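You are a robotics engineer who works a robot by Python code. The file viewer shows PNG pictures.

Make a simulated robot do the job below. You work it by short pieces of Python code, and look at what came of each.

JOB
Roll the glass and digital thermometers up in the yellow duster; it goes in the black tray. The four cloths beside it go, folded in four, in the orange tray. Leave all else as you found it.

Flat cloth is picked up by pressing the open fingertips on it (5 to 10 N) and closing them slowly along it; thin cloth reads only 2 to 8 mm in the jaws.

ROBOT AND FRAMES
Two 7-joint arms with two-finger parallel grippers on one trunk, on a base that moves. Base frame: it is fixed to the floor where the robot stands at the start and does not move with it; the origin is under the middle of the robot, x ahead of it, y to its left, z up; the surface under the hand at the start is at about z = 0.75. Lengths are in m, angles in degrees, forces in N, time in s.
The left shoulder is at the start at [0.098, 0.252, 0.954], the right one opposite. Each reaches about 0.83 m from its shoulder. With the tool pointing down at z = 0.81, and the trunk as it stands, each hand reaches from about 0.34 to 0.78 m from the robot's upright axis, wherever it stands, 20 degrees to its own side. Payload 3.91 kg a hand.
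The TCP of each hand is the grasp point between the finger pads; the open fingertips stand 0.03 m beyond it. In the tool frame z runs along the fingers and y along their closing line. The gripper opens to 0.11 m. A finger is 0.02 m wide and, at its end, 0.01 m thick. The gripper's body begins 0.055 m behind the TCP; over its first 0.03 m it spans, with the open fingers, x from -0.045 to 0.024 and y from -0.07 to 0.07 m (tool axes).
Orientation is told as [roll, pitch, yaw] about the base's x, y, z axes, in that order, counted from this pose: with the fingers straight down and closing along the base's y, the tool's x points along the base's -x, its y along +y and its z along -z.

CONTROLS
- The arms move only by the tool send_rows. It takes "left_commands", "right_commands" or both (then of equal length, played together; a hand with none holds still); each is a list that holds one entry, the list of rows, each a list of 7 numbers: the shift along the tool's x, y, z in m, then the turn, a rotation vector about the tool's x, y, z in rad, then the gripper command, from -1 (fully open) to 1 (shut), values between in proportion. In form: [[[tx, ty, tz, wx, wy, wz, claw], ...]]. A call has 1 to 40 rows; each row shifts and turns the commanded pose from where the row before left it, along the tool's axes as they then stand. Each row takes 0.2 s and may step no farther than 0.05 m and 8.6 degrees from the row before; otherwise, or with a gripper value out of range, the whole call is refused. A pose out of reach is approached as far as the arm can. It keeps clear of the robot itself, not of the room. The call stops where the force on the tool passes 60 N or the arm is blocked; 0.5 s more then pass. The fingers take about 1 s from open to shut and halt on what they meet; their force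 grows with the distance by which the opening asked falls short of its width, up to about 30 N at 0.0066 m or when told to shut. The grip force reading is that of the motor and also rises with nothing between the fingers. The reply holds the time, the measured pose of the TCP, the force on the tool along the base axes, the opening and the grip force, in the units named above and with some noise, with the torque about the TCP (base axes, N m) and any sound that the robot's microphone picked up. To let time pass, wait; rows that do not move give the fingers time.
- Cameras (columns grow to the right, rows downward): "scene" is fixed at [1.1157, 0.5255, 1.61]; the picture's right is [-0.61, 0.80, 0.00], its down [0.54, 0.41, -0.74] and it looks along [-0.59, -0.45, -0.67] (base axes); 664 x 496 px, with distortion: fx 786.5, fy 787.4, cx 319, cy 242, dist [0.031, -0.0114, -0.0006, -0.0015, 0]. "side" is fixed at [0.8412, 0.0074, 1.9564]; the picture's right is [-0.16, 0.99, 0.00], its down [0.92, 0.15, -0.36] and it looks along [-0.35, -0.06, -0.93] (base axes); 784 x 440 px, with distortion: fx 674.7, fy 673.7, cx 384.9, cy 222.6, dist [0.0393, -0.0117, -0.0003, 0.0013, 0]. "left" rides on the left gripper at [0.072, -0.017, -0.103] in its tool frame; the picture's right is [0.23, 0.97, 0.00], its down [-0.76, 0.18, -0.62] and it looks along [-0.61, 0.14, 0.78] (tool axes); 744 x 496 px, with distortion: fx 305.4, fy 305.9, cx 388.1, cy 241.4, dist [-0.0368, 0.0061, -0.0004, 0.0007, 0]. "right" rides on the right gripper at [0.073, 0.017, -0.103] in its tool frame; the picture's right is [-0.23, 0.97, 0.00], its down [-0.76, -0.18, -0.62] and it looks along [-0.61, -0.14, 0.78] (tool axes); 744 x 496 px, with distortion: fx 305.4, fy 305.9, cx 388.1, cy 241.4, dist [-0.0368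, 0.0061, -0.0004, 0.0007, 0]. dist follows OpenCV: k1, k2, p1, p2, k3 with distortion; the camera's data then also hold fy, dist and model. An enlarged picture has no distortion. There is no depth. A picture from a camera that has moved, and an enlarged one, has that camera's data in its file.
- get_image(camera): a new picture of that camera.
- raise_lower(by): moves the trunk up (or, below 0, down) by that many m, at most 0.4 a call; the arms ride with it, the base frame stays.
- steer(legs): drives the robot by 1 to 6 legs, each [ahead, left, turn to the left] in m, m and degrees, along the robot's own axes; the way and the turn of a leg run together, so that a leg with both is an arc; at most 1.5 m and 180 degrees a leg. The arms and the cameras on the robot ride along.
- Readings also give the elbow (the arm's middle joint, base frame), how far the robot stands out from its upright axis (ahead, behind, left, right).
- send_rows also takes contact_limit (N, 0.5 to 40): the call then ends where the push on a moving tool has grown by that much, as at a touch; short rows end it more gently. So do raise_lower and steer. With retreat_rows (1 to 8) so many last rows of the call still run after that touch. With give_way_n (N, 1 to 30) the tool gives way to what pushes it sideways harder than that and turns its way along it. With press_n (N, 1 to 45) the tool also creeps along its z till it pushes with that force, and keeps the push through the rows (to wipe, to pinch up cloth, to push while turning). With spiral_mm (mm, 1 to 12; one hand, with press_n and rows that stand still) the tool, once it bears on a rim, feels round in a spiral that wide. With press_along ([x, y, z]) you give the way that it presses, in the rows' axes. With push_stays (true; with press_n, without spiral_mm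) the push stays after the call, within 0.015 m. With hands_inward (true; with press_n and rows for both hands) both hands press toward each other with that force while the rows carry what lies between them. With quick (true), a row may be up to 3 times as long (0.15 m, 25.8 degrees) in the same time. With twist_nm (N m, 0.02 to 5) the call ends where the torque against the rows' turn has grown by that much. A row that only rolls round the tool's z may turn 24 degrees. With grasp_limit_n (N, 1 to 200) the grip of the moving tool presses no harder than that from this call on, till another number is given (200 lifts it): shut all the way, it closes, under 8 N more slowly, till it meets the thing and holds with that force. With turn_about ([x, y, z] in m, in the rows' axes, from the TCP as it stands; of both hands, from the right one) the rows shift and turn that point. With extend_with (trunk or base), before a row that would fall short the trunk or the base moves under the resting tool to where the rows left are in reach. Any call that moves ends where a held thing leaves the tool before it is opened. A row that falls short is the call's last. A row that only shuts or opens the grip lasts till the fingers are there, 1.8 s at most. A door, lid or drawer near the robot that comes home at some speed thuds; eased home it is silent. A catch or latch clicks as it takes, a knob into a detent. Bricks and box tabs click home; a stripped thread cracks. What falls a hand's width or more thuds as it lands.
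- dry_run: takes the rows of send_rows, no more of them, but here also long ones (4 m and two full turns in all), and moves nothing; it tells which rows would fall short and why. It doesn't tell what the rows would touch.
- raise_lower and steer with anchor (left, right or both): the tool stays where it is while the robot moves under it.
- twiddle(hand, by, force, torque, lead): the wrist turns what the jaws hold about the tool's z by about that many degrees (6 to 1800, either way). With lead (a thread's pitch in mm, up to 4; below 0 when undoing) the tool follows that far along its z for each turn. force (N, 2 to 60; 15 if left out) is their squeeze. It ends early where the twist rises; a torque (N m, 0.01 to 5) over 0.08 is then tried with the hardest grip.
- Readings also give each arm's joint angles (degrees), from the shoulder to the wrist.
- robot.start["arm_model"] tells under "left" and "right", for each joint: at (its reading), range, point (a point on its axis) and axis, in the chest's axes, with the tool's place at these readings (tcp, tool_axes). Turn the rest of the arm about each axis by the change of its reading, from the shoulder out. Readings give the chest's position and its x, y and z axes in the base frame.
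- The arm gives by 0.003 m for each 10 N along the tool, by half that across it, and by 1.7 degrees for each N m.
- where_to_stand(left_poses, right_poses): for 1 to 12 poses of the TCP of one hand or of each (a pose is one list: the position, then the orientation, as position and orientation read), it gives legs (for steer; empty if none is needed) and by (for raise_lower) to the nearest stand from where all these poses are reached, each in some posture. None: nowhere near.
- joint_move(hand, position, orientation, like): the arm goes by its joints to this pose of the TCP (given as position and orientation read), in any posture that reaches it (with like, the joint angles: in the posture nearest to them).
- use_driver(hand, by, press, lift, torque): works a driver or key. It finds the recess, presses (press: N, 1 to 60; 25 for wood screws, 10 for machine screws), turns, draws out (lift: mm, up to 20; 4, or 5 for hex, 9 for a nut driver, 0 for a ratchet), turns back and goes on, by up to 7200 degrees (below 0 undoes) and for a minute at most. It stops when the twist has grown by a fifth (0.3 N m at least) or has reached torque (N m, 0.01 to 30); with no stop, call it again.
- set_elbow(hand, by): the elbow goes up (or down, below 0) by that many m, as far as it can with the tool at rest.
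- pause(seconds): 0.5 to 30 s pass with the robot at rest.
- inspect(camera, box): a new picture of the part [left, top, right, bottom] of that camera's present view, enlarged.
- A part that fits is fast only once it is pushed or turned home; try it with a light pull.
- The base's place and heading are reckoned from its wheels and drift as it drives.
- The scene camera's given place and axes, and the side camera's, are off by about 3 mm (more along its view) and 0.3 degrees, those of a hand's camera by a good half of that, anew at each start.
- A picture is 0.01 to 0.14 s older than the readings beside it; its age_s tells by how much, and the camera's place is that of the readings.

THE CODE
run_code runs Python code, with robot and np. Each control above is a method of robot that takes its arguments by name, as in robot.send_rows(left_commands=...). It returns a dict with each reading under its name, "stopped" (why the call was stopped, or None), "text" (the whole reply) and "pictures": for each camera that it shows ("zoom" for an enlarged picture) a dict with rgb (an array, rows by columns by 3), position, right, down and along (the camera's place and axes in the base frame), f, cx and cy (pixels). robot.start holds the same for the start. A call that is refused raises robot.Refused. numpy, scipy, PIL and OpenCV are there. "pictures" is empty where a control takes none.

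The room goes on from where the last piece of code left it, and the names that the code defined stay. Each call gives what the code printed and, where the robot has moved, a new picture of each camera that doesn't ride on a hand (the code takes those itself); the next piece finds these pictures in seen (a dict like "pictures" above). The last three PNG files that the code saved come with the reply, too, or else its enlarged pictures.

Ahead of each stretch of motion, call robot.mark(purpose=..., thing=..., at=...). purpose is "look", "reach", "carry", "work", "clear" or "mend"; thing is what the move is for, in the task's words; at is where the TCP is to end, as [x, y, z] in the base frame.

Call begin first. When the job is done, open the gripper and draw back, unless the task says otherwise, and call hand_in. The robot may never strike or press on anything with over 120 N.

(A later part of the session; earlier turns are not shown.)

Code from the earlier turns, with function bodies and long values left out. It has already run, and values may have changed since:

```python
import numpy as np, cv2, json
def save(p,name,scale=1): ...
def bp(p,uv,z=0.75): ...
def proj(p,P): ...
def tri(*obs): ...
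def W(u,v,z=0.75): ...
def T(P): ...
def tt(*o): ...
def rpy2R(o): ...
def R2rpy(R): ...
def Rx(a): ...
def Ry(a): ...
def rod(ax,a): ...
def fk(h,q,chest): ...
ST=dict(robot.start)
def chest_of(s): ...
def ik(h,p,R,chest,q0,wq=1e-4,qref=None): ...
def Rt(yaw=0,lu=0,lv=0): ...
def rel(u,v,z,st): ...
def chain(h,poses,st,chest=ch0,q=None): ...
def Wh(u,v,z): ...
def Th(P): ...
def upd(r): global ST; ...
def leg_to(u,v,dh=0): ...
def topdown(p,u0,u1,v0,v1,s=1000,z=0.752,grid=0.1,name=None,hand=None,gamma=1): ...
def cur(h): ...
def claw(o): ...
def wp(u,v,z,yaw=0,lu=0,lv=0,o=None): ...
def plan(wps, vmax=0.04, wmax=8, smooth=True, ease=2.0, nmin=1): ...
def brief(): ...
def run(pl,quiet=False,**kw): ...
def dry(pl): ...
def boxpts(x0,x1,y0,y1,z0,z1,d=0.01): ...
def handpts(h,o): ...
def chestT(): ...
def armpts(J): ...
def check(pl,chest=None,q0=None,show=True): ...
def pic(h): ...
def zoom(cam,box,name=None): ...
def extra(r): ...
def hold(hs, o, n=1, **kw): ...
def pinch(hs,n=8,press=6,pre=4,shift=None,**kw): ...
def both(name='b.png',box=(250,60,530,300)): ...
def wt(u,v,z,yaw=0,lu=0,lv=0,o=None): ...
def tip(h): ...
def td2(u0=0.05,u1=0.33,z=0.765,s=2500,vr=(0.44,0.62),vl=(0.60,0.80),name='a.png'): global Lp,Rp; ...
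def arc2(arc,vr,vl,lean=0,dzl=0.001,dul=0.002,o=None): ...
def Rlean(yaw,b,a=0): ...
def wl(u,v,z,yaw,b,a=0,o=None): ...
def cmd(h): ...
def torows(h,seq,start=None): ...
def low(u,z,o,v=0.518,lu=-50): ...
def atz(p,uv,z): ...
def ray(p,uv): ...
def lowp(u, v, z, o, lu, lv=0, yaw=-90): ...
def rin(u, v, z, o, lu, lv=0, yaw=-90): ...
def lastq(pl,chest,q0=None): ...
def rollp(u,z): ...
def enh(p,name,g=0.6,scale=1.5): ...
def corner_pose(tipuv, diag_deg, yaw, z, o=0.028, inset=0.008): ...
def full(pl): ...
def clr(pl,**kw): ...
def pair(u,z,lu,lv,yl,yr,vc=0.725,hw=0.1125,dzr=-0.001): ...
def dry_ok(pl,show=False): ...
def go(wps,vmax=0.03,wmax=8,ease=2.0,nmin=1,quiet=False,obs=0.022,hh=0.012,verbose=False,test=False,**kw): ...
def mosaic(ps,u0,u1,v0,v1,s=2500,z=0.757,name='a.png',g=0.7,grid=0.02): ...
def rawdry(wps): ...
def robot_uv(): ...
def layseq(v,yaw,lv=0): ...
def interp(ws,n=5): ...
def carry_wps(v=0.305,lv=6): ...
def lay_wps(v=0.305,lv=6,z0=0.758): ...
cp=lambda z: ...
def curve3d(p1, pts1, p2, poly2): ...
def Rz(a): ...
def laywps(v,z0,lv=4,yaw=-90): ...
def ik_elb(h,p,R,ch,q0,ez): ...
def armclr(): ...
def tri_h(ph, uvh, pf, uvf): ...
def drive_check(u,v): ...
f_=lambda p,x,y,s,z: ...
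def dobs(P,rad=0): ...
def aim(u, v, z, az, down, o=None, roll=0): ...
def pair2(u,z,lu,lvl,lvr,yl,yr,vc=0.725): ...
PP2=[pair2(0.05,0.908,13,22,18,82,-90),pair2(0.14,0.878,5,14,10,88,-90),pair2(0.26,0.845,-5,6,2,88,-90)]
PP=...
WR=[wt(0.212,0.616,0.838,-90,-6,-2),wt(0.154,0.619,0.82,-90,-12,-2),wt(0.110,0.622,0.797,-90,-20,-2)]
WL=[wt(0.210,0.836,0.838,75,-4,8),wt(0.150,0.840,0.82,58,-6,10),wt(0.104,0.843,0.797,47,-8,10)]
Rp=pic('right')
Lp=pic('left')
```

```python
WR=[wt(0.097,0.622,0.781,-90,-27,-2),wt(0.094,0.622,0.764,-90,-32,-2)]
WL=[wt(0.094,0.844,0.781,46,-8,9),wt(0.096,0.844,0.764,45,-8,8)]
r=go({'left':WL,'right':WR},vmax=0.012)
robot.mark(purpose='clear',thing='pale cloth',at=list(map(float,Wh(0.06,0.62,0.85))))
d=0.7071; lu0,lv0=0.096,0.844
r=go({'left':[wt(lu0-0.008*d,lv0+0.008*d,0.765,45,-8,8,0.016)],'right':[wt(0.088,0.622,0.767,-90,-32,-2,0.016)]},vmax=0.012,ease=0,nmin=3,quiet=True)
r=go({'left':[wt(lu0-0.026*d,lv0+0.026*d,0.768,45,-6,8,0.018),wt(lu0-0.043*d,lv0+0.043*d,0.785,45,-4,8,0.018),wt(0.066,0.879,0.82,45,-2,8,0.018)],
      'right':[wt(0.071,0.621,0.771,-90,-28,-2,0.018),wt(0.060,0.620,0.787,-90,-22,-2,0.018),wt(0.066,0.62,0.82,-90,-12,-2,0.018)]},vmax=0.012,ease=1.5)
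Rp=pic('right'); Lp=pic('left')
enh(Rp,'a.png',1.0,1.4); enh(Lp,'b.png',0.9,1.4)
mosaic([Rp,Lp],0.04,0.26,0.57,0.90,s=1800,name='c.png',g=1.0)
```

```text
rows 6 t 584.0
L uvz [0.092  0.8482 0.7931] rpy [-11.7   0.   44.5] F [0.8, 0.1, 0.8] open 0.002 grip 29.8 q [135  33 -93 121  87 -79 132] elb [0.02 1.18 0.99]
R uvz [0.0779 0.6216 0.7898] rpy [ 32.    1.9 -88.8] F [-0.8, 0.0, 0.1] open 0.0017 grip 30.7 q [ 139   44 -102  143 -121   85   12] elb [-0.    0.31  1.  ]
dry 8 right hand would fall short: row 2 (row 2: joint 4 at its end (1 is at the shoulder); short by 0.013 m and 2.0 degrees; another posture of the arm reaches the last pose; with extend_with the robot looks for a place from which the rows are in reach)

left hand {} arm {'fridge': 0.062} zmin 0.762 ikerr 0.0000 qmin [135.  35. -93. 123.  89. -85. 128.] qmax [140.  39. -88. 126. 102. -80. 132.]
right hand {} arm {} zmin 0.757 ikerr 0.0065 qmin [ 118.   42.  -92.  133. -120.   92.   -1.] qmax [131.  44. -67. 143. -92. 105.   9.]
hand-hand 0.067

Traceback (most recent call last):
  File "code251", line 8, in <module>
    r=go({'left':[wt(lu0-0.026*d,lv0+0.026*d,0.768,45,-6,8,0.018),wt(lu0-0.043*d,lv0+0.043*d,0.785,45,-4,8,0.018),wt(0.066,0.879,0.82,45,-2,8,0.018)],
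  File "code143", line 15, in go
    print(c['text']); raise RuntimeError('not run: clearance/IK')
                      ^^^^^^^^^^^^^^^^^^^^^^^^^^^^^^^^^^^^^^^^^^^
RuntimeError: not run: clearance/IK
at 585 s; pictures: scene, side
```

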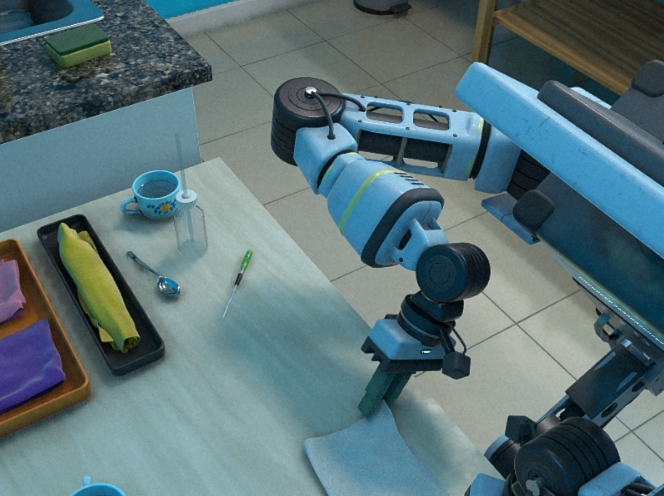

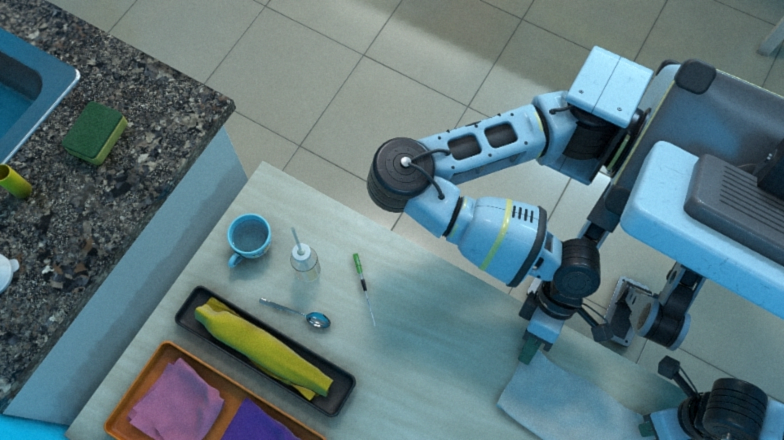

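```python
brief()
r=go({'left':[wt(lu0-0.026*d,lv0+0.026*d,0.768,45,-6,8,0.018),wt(lu0-0.043*d,lv0+0.043*d,0.785,45,-4,8,0.018),wt(0.066,0.879,0.82,45,-2,8,0.018)],
      'right':[wt(0.072,0.621,0.770,-90,-22,-2,0.018),wt(0.060,0.620,0.786,-90,-14,-2,0.018),wt(0.066,0.62,0.82,-90,-8,-2,0.018)]},vmax=0.012,wmax=5,ease=1.5)
Rp=pic('right'); Lp=pic('left')
enh(Rp,'a.png',1.0,1.4); enh(Lp,'b.png',0.9,1.4)
mosaic([Rp,Lp],0.04,0.26,0.57,0.90,s=1800,name='c.png',g=1.0)
```

```text
L uvz [0.0865 0.8536 0.795 ] rpy [-11.2   0.1  44.5] F [1.1, 0.4, 0.3] open 0.0157 grip 0.0 q [135  34 -93 122  88 -80 132] elb [0.01 1.18 0.99]
R uvz [0.0731 0.6203 0.7918] rpy [ 32.    1.9 -88.8] F [-0.7, -0.1, -0.1] open 0.0154 grip 0.1 q [ 139   44 -102  144 -121   85   13] elb [-0.01  0.31  1.  ]
rows 9 t 587.3
L uvz [0.0634 0.8837 0.8494] rpy [-7.3  4.  44.6] F [0.7, 0.2, 0.6] open 0.0188 grip 0.0 q [141  40 -88 124 102 -85 129] elb [-0.01  1.21  1.01]
R uvz [0.0604 0.6196 0.8498] rpy [  8.2   1.7 -89.9] F [-0.7, -0.3, -0.3] open 0.0185 grip 0.1 q [146  44 -92 130 -82  87  -3] elb [-0.01  0.31  1.03]
at 587 s; pictures: scene, side, a.png, b.png, c.png
```

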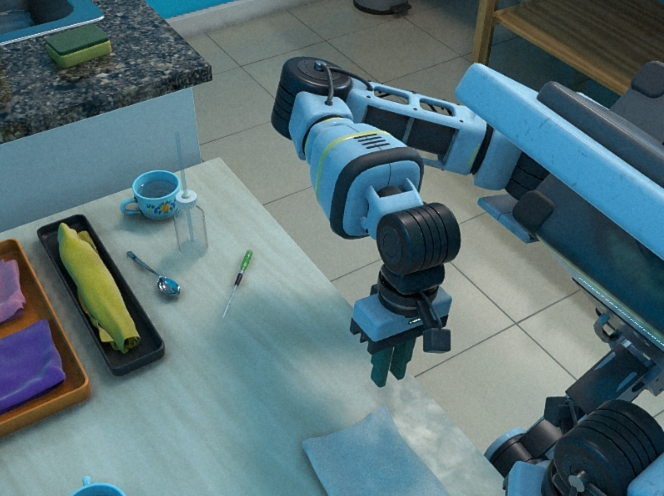

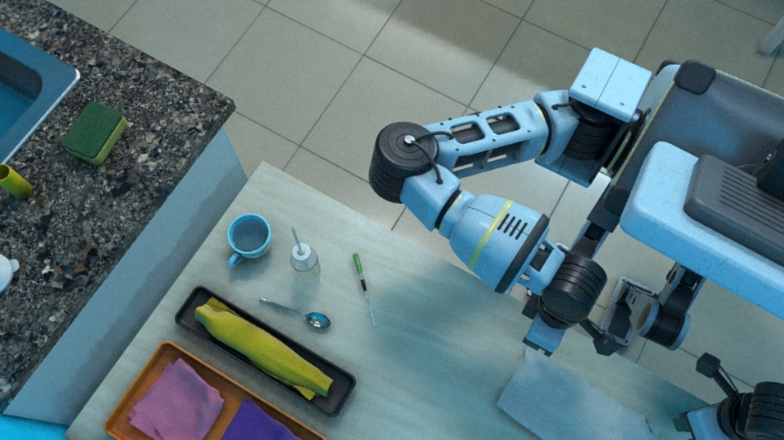

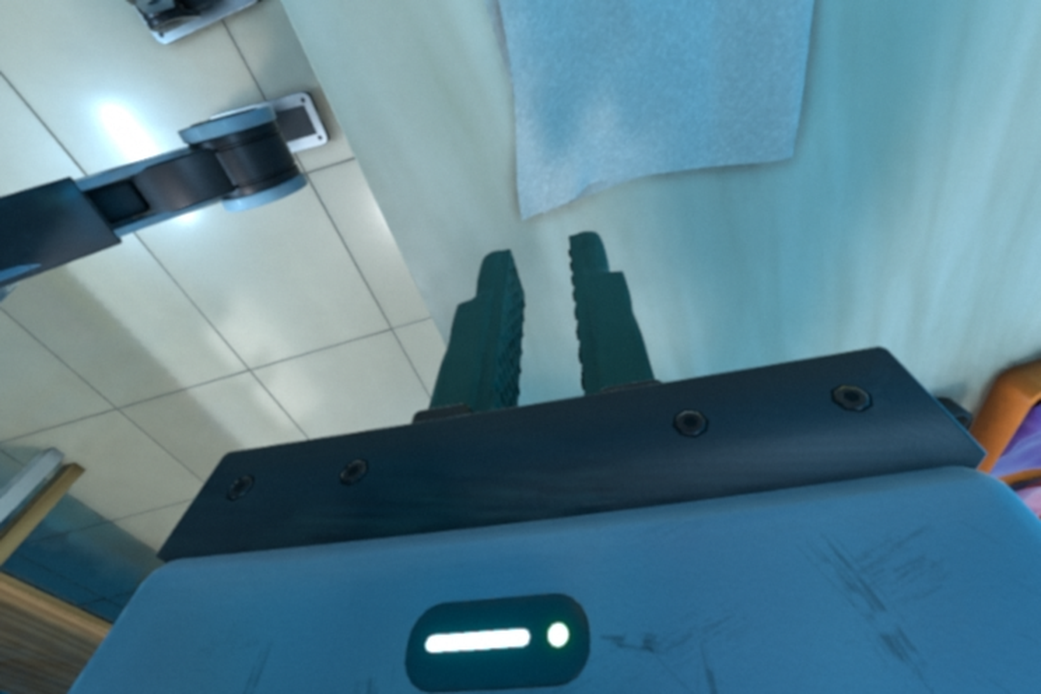

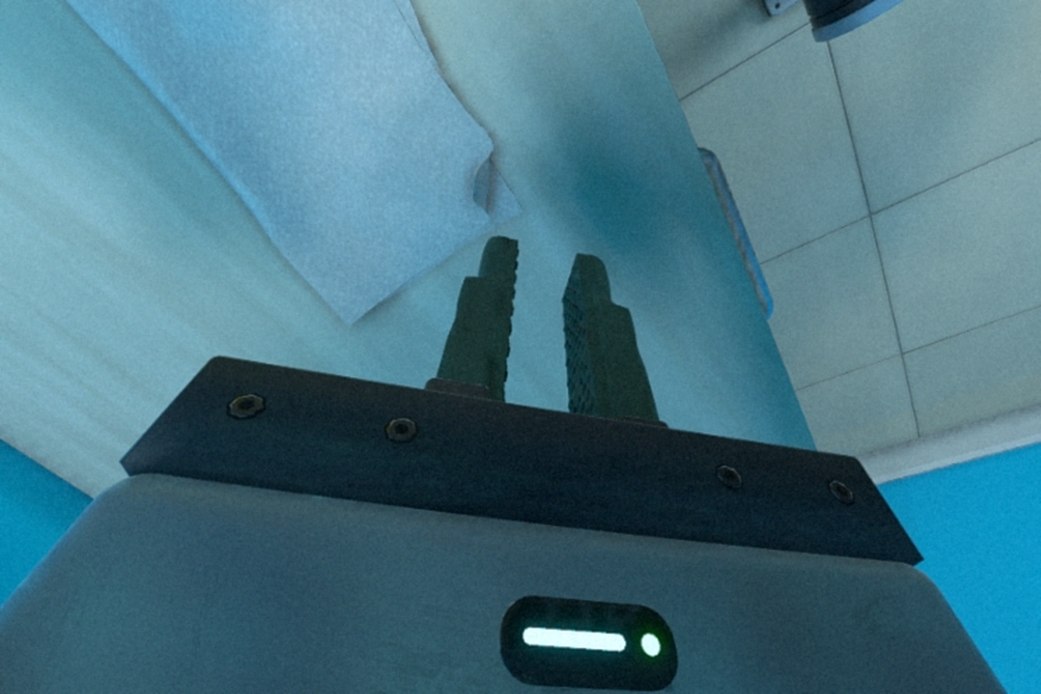

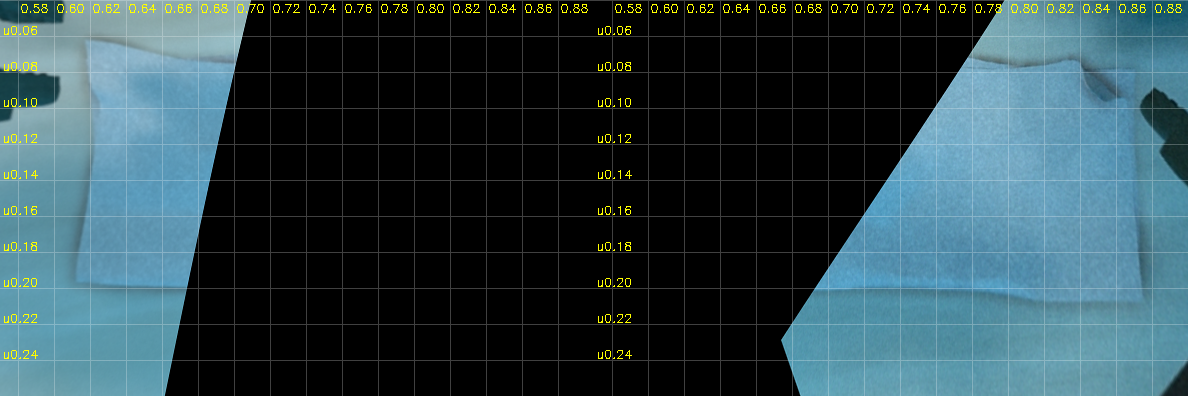

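```python
zl=zoom('left',(300,70,410,190)); enh(zl,'a.png',1.0,1.5)
zs=zoom('side',(480,335,680,440)); enh(zs,'b.png',1.0,1.3)
```

```text
at 587 s; pictures: a.png, b.png
```

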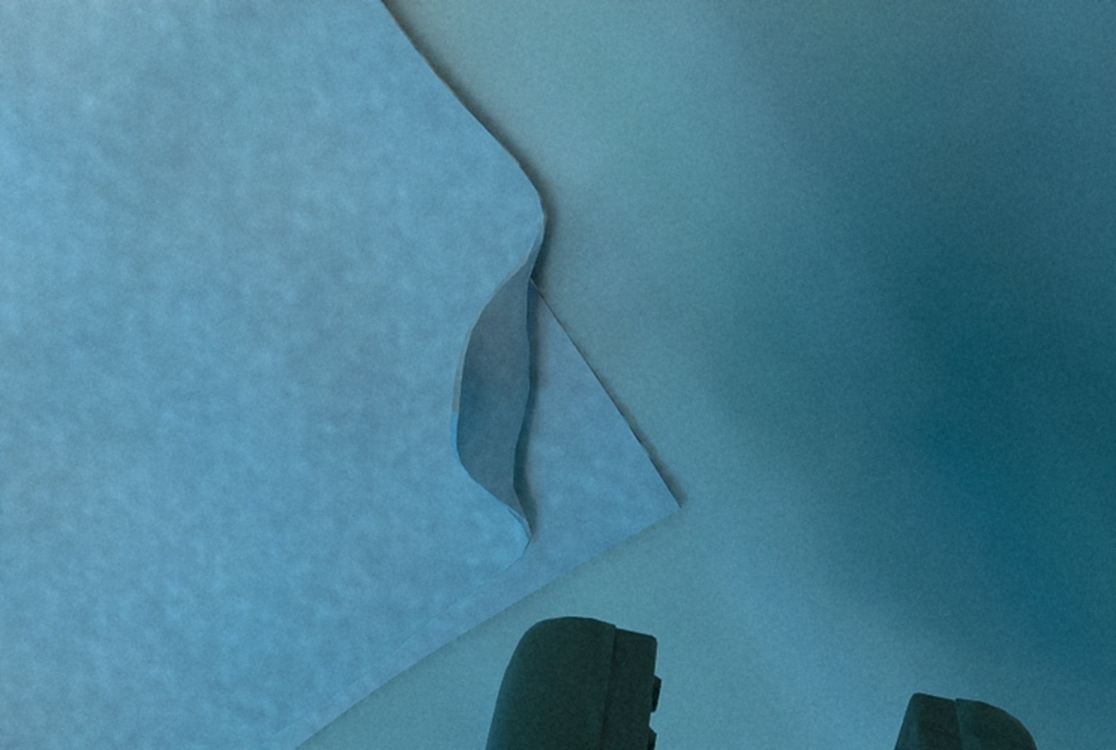

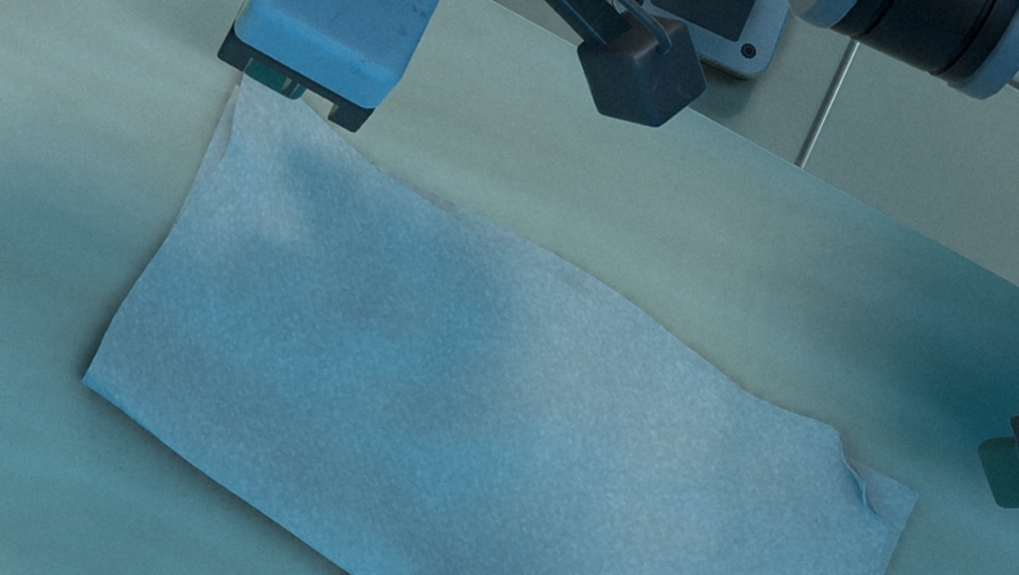

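```python
def combwps(v,dz=0.0,lv=4):
    return [wt(0.515,v,0.915,-90,-52,lv,0),wt(0.572,v,0.905,-87,-60,lv,0),wt(0.578,v,0.868,-86,-61,lv,0),wt(0.570,v,0.859,-86,-60,lv,0),wt(0.545,v,0.848,-88,-56,lv,0),wt(0.51,v,0.828+dz*0.3,-90,-50,lv,0),wt(0.478,v,0.807+dz*0.6,-90,-44,lv,0),wt(0.45,v,0.79+dz,-90,-38,lv+2,0),wt(0.432,v,0.778+dz,-90,-33,lv+3,0)]
cpT,cRT=chestT(); ru=robot_uv(); print(ru,cpT)
for (uu,vv) in [(-0.31,0.70),(-0.31,0.76),(-0.31,0.82),(-0.29,0.76),(-0.29,0.82),(-0.365,0.76)]:
  for lv in (4,12):
    ch=(cpT+np.array([uu-ru[0],vv-ru[1],0]),cRT)
    print((uu,vv),lv,end=' ')
    check({'right':combwps(0.305,0.012,lv)},chest=ch,q0={'right':[145,25,-110,55,-110,45,-50]})
```

```text
[-0.365   0.7673] [-0.2843  0.7665  0.9667]
(-0.31, 0.7) 4 right hand {} arm {'straw': 0.013} zmin 0.784 ikerr 0.0000 qmin [ 137.   35. -113.   48. -110.   29.  -63.] qmax [ 148.   49. -107.   78. -102.   57.  -51.]
(-0.31, 0.7) 12 right hand {} arm {'straw': 0.03} zmin 0.782 ikerr 0.0000 qmin [ 139.   32. -117.   49. -121.   35.  -48.] qmax [ 149.   45. -112.   79. -108.   62.  -39.]
(-0.31, 0.76) 4 right hand {} arm {'straw': 0.038} zmin 0.784 ikerr 0.0000 qmin [ 134.   36. -111.   38. -101.   28.  -82.] qmax [ 145.   53. -101.   73.  -93.   56.  -62.]
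(-0.31, 0.76) 12 right hand {} arm {'straw': 0.059} zmin 0.782 ikerr 0.0000 qmin [ 137.   34. -117.   42. -113.   30.  -62.] qmax [ 148.   50. -110.   75. -106.   59.  -50.]
(-0.31, 0.82) 4 right hand {} arm {'straw': 0.062} zmin 0.784 ikerr 0.0020 qmin [ 130.   29. -105.   11.  -96.   32. -119.] qmax [142.  55. -85.  64. -76.  56. -74.]
(-0.31, 0.82) 12 right hand {} arm {} zmin 0.782 ikerr 0.0000 qmin [ 132.   33. -113.   25. -105.   29.  -86.] qmax [ 146.   53. -101.   68.  -93.   57.  -62.]
(-0.29, 0.76) 4 right hand {} arm {'straw': 0.031} zmin 0.784 ikerr 0.0000 qmin [ 137.   42. -112.   50. -105.   28.  -72.] qmax [ 148.   56. -105.   79.  -99.   56.  -59.]
(-0.29, 0.76) 12 right hand {} arm {'straw': 0.05} zmin 0.782 ikerr 0.0000 qmin [ 140.   40. -117.   53. -119.   32.  -54.] qmax [ 150.   53. -112.   81. -109.   60.  -45.]
(-0.29, 0.82) 4 right hand {} arm {'straw': 0.056} zmin 0.784 ikerr 0.0000 qmin [ 132.   42. -108.   36.  -98.   29.  -96.] qmax [145.  59. -96.  71. -86.  56. -71.]
(-0.29, 0.82) 12 right hand {} arm {'straw': 0.076} zmin 0.782 ikerr 0.0000 qmin [ 137.   41. -116.   42. -109.   28.  -71.] qmax [ 148.   57. -108.   74. -101.   57.  -58.]
(-0.365, 0.76) 4 right hand {} arm {'straw': 0.062} zmin 0.784 ikerr 0.0310 qmin [ 128.   22. -102.   11.  -96.   27. -106.] qmax [137.  42. -85.  51. -84.  57. -74.]
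(-0.365, 0.76) 12 right hand {} arm {} zmin 0.782 ikerr 0.0328 qmin [ 129.   16. -101.    3.  -97.   26.  -97.] qmax [139.  28. -93.  27. -89.  64. -79.]
at 587 s; pictures: none, as the robot has not moved
```

```python
robot.mark(purpose='reach',thing='pale cloth, middle of the strip',at=list(map(float,Wh(0.136,0.742,0.79))))
WR=[wt(0.10,0.67,0.845,-135,-4,-1,0.045),wt(0.136,0.742,0.83,-181.5,0,0,0.068)]
WL=[wt(0.085,0.925,0.89,55,-2,4,0.024),wt(0.11,0.96,0.96,70,0,0,0.028)]
r=go({'left':WL,'right':WR},vmax=0.03,verbose=True); armclr()
Rp=pic('right'); LpG=pic('left')
enh(Rp,'a.png',1.0,1.4); enh(LpG,'b.png',0.7,1.4)
mosaic([Rp],0.04,0.26,0.58,0.91,s=2500,name='c.png',g=1.0)
```

```text
left hand {} arm {'fridge': 0.05} zmin 0.820 ikerr 0.0000 qmin [ 141.   40.  -88.  102.  102. -106.  129.] qmax [155.  42. -85. 123. 116. -85. 136.]
right hand {} arm {} zmin 0.819 ikerr 0.0000 qmin [146.  18. -99.  97. -82.  86.  -1.] qmax [149.  44. -92. 130. -71.  88.  79.]
hand-hand 0.098

rows 14 t 590.6
L uvz [0.1118 0.9597 0.9904] rpy [ 0.2  0.1 69.9] F [0.5, 0.1, 0.4] open 0.0277 grip 0.0 q [ 156   40  -86  102  116 -106  136] elb [-0.03  1.21  1.08]
R uvz [0.1368 0.742  0.8601] rpy [  0.2  -0.2 178.3] F [-0.7, -0.2, -0.2] open 0.0675 grip 0.2 q [148  17 -98  96 -71  86  80] elb [0.05 0.45 1.06]
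[{'fridge': 0.061}, {}]
at 591 s; pictures: scene, side, a.png, b.png, c.png
```

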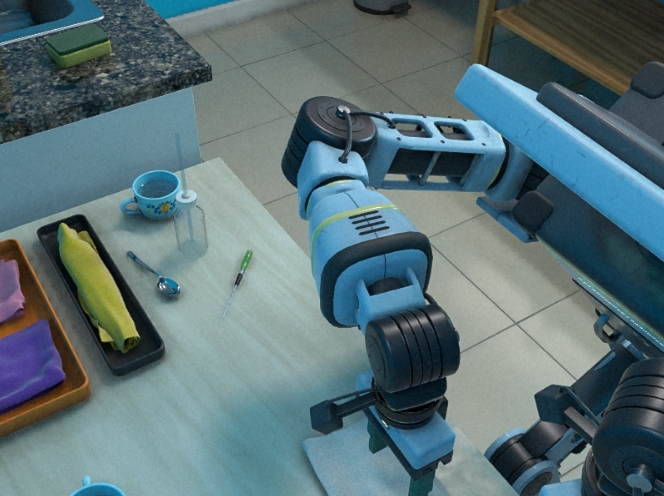

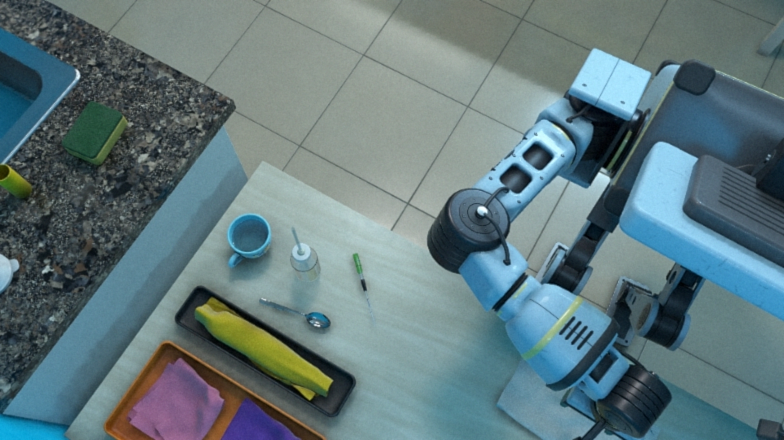

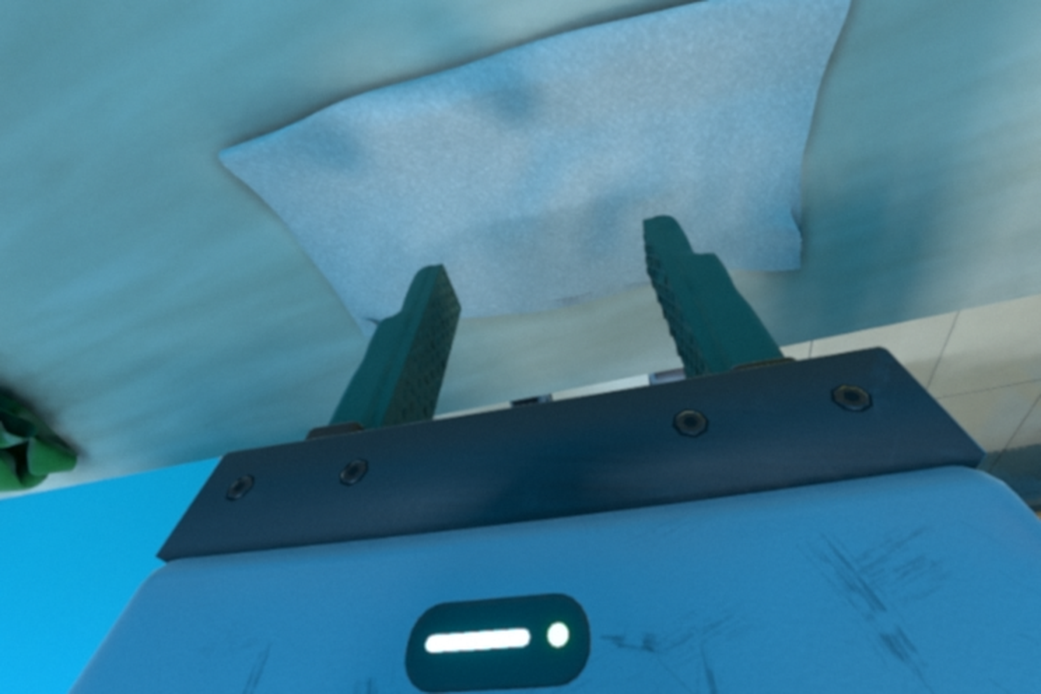

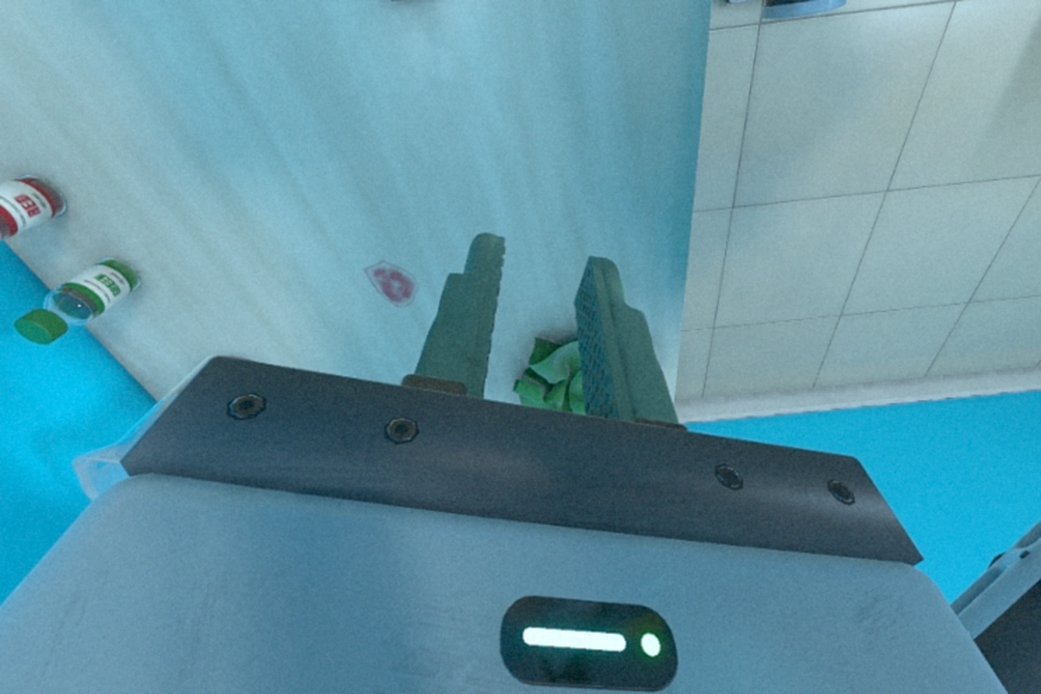

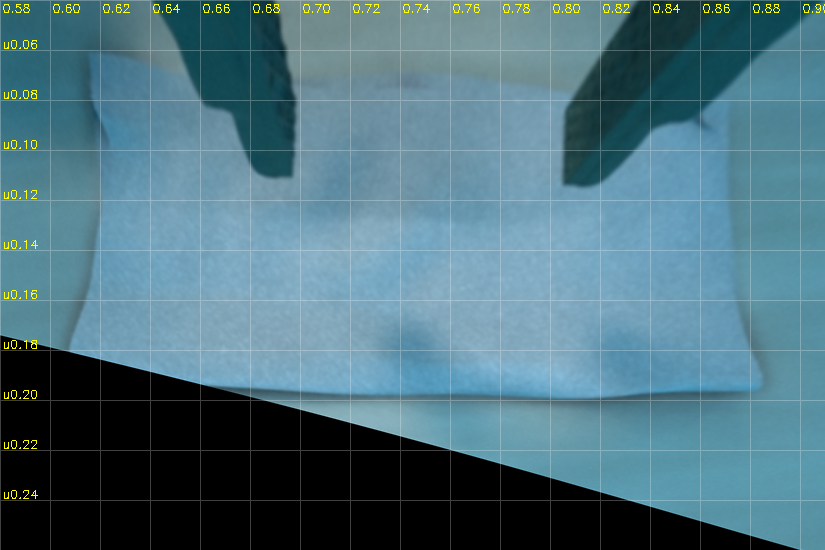

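```python
zG1=zoom('left',(340,220,460,310))
r=go({'right':[wt(0.1345,0.745,0.78,-181,0,0,0.068),wt(0.1345,0.745,0.7605,-181,0,0,0.068)]},vmax=0.02,ease=2)
r=pinch(['right'],n=14,press=10,pre=2)
Rp=pic('right'); enh(Rp,'a.png',1.0,1.4)
enh(zG1,'b.png',0.7,1.2)
```

```text
rows 6 t 592.3
L uvz [0.1117 0.9597 0.9901] rpy [ 0.2  0.1 69.8] F [0.6, 0.2, 0.4] open 0.0277 grip 0.1 q [ 155   40  -86  102  116 -106  135] elb [-0.03  1.21  1.08]
R uvz [0.1345 0.7445 0.7905] rpy [ -0.2   0.  179.3] F [-0.7, -0.2, -0.1] open 0.0675 grip 0.1 q [ 143   17 -103   99  -78   80   81] elb [0.05 0.45 1.03]
L uvz [0.111  0.9596 0.9905] rpy [ 0.2  0.1 69.8] F [0.6, 0.2, 0.5] open 0.0277 grip 0.1 q [ 155   40  -86  102  116 -106  135] elb [-0.03  1.21  1.08]
R uvz [0.1346 0.7452 0.786 ] rpy [ -0.2   0.2 179.2] F [-0.1, -0.6, 10.1] open 0.0098 grip 30.0 q [ 142   17 -103   99  -78   79   81] elb [0.06 0.45 1.03]
at 601 s; pictures: scene, side, a.png, b.png
```

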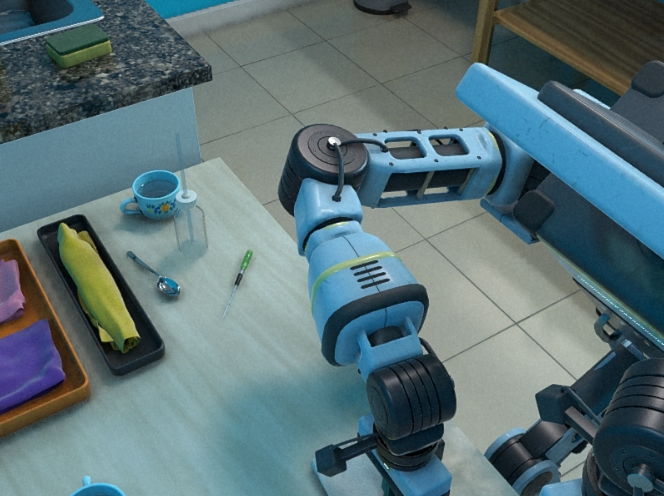

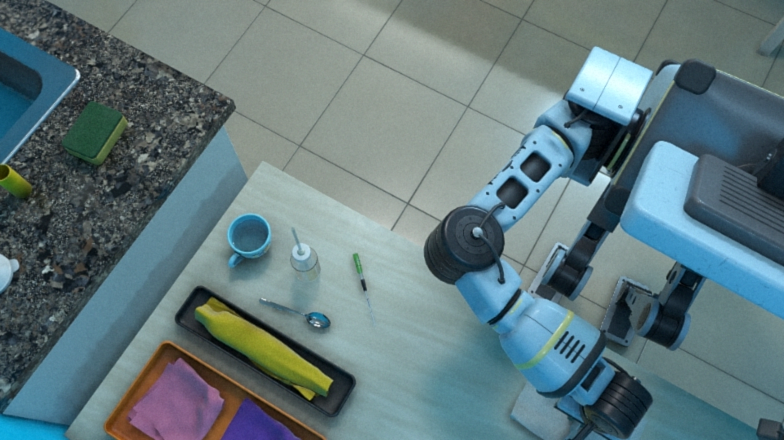

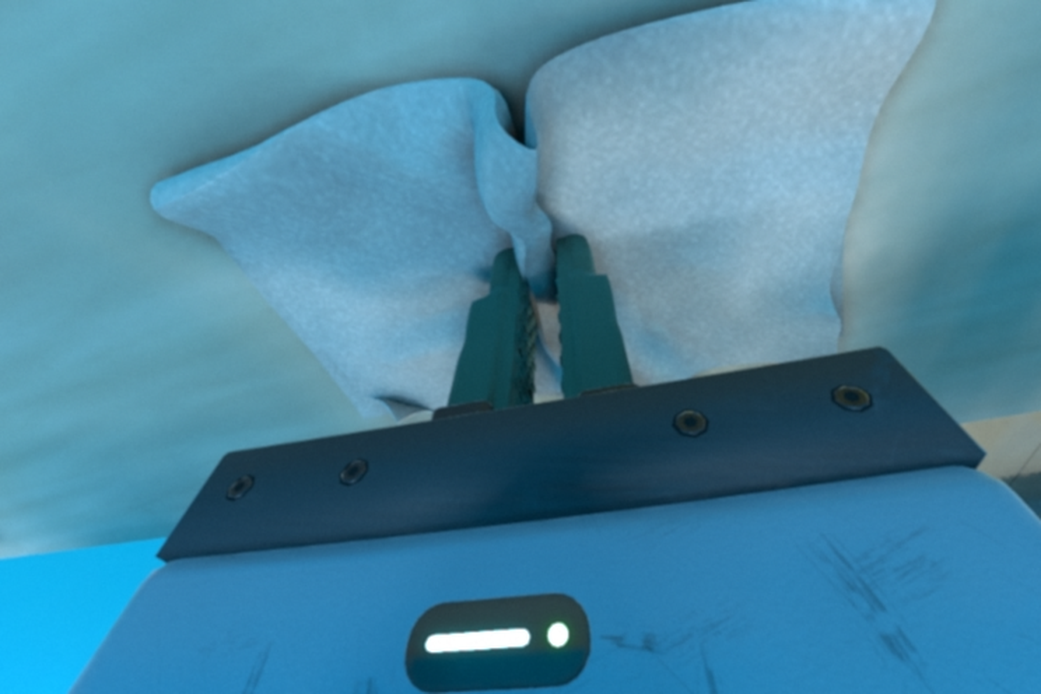

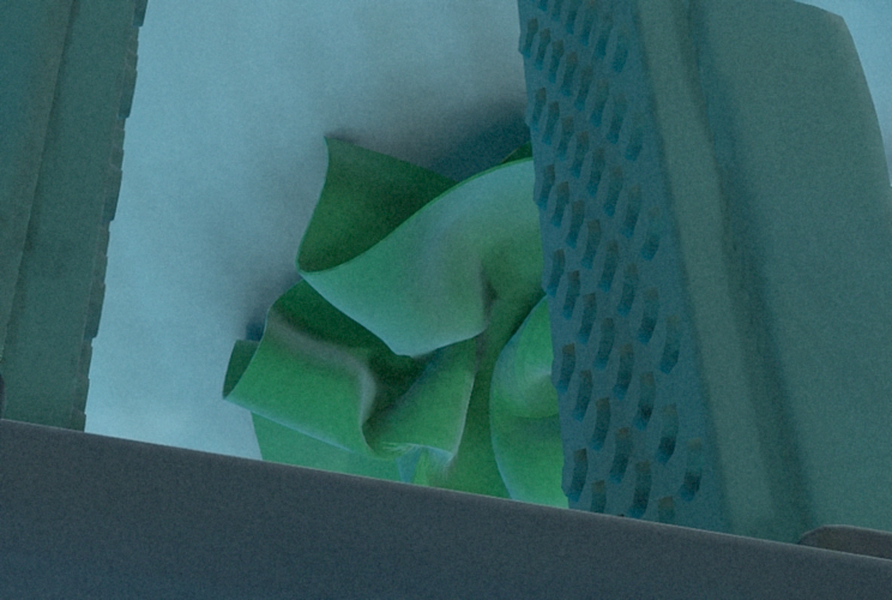

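```python
z=zoom('right',(310,40,460,300)); enh(z,'a.png',0.9,1.7)
z=zoom('right',(340,150,430,290)); enh(z,'b.png',0.7,1.7)
```

```text
at 601 s; pictures: a.png, b.png
```

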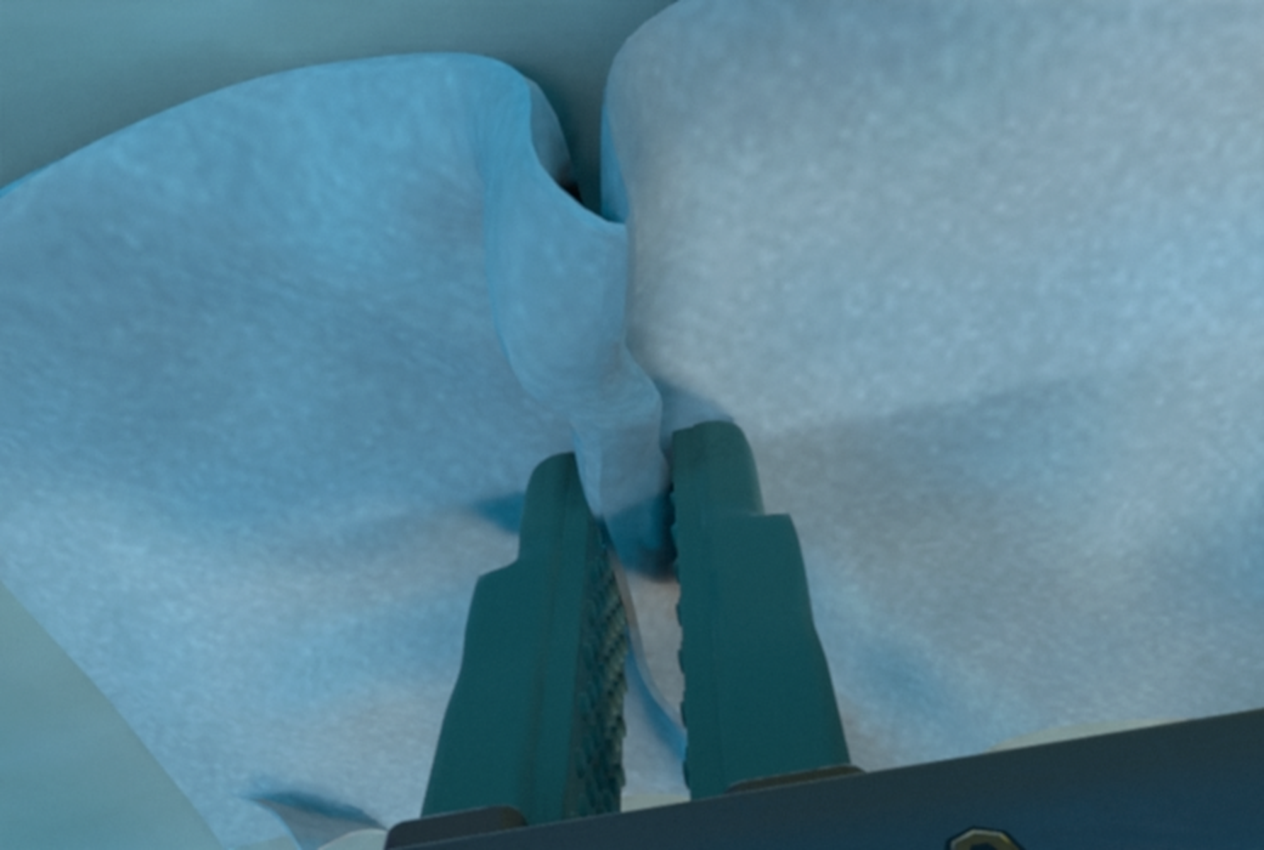

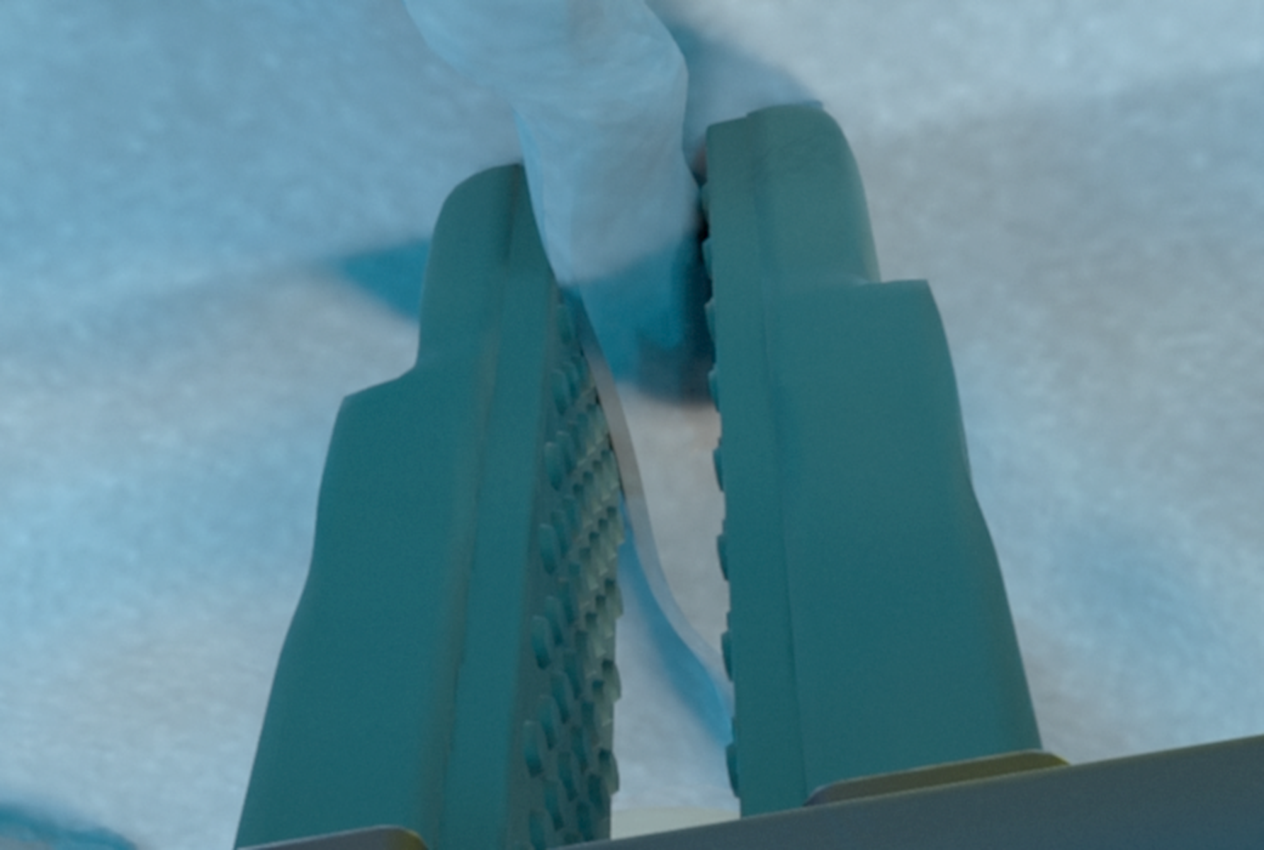

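```python
robot.mark(purpose='carry',thing='pale cloth to the orange tray',at=list(map(float,Wh(0.415,0.305,0.815))))
WR=[wt(0.136,0.743,0.82,-181,0,0),wt(0.155,0.715,0.885,-174,-2,0),wt(0.22,0.60,0.93,-145,-12,2)]
WR2=[wt(0.32,0.42,0.945,-105,-30,6),wt(0.42,0.315,0.935,-90,-44,8)]
pl=go({'right':WR+WR2},vmax=0.025,test=True)
r=go({'right':WR},vmax=0.025)
z1=zoom('scene',(170,290,400,496)); enh(z1,'a.png',0.8,1.3)
Rp=pic('right'); enh(Rp,'b.png',1.0,1.4)
```

```text
right hand {} arm {} zmin 0.762 ikerr 0.0000 qmin [ 143.   17. -102.   63. -103.   61.  -67.] qmax [155.  50. -94.  99. -70.  96.  81.]
left hand {} arm {'fridge': 0.061} zmin 0.960 ikerr 0.0000 qmin [ 155.   40.  -86.  102.  116. -106.  135.] qmax [ 155.   40.  -86.  102.  116. -106.  135.]
hand-hand 0.098

dry 27 every row is in reach

rows 13 t 604.2
L uvz [0.1115 0.9596 0.9903] rpy [ 0.2  0.1 69.9] F [0.5, 0.2, 0.5] open 0.0277 grip 0.0 q [ 155   40  -86  102  116 -106  135] elb [-0.03  1.21  1.08]
R uvz [0.2133 0.6002 0.9571] rpy [   8.8    8.4 -144.8] F [-0.5, -0.1, -0.3] open 0.007 grip 21.2 q [153  34 -93  92 -80  96  25] elb [0.   0.36 1.08]
at 605 s; pictures: scene, side, a.png, b.png
```

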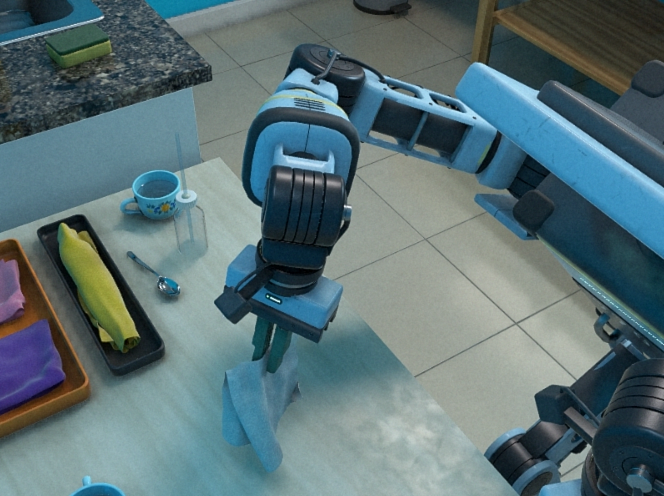

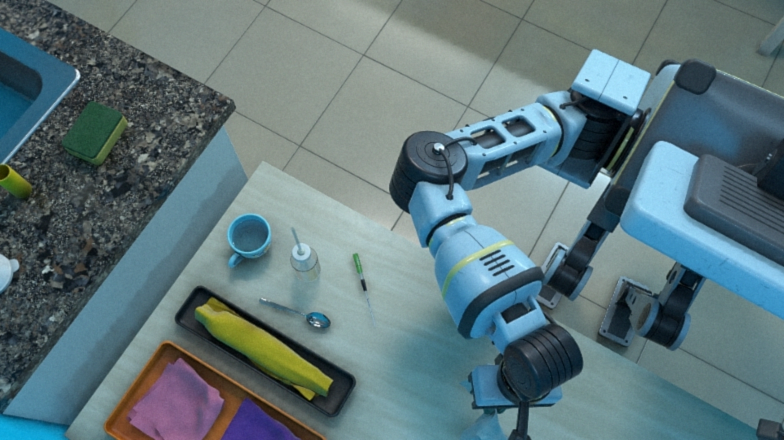

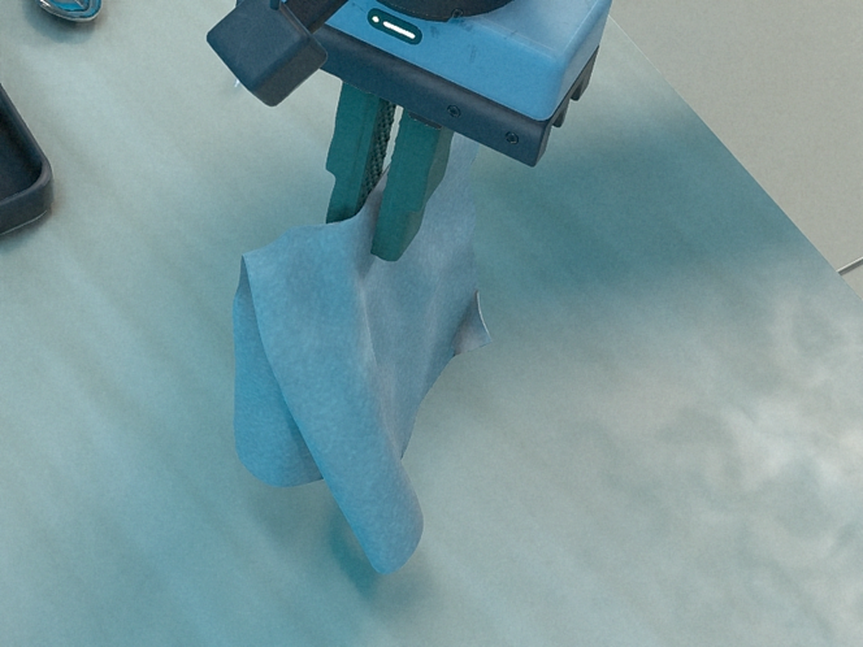

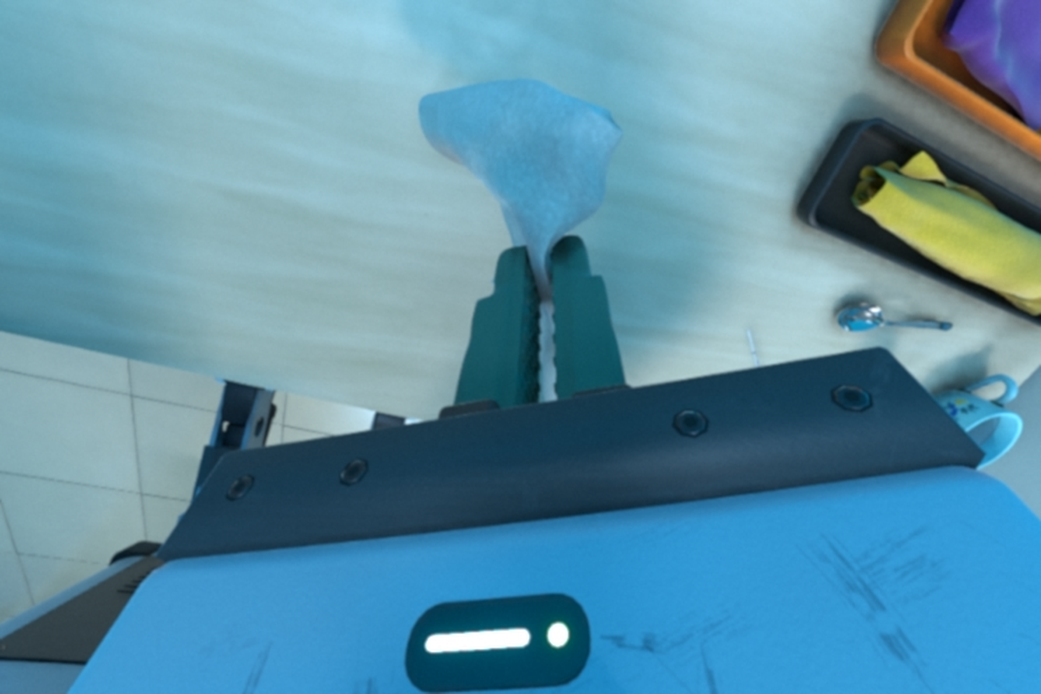

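```python
r=go({'right':WR2},vmax=0.025); armclr()
m=drive_check(-0.31,0.77); assert m>0.03
r=upd(robot.steer(legs=[leg_to(-0.31,0.77)])); extra(r); brief(); print(robot_uv(),ST['robot x, y, heading']); armclr()
Rp=pic('right'); enh(Rp,'a.png',0.8,1.4)
topdown(Rp,0.34,0.64,0.1,0.45,s=2400,z=0.778,grid=0.02,name='b.png',gamma=0.8)
zs=zoom('scene',(0,300,130,460)); enh(zs,'c.png',0.7,1.4)
```

```text
rows 16 t 608.9
L uvz [0.1115 0.9597 0.9902] rpy [ 0.2  0.1 69.8] F [0.5, 0.2, 0.5] open 0.0277 grip 0.1 q [ 155   40  -86  102  116 -106  135] elb [-0.03  1.21  1.08]
R uvz [0.4008 0.3197 0.9552] rpy [ 44.1  -5.4 -95.7] F [-0.8, -0.1, -0.3] open 0.0028 grip 8.7 q [ 146   48  -97   63 -103   62  -67] elb [-0.03  0.29  1.03]
[{'fridge': 0.061}, {'straw': 0.085}]
{('left', 'fridge'): 0.057, ('right', 'straw'): 0.084}
L uvz [0.1708 0.9539 0.9894] rpy [ 0.2  0.1 68.8] F [0.6, 0.0, 0.3] open 0.0277 grip 0.1 q [ 155   40  -86  102  116 -106  136] elb [0.03 1.21 1.08]
R uvz [0.4479 0.3085 0.9542] rpy [ 44.1  -5.4 -96.4] F [-0.2, -0.2, -0.2] open 0.0028 grip 9.0 q [ 146   48  -97   63 -103   62  -68] elb [0.02 0.29 1.03]
[-0.3114  0.7651] [0.2744, 0.4925, -20.4]
[{'fridge': 0.063}, {'straw': 0.079}]
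at 612 s; pictures: scene, side, a.png, b.png, c.png
```

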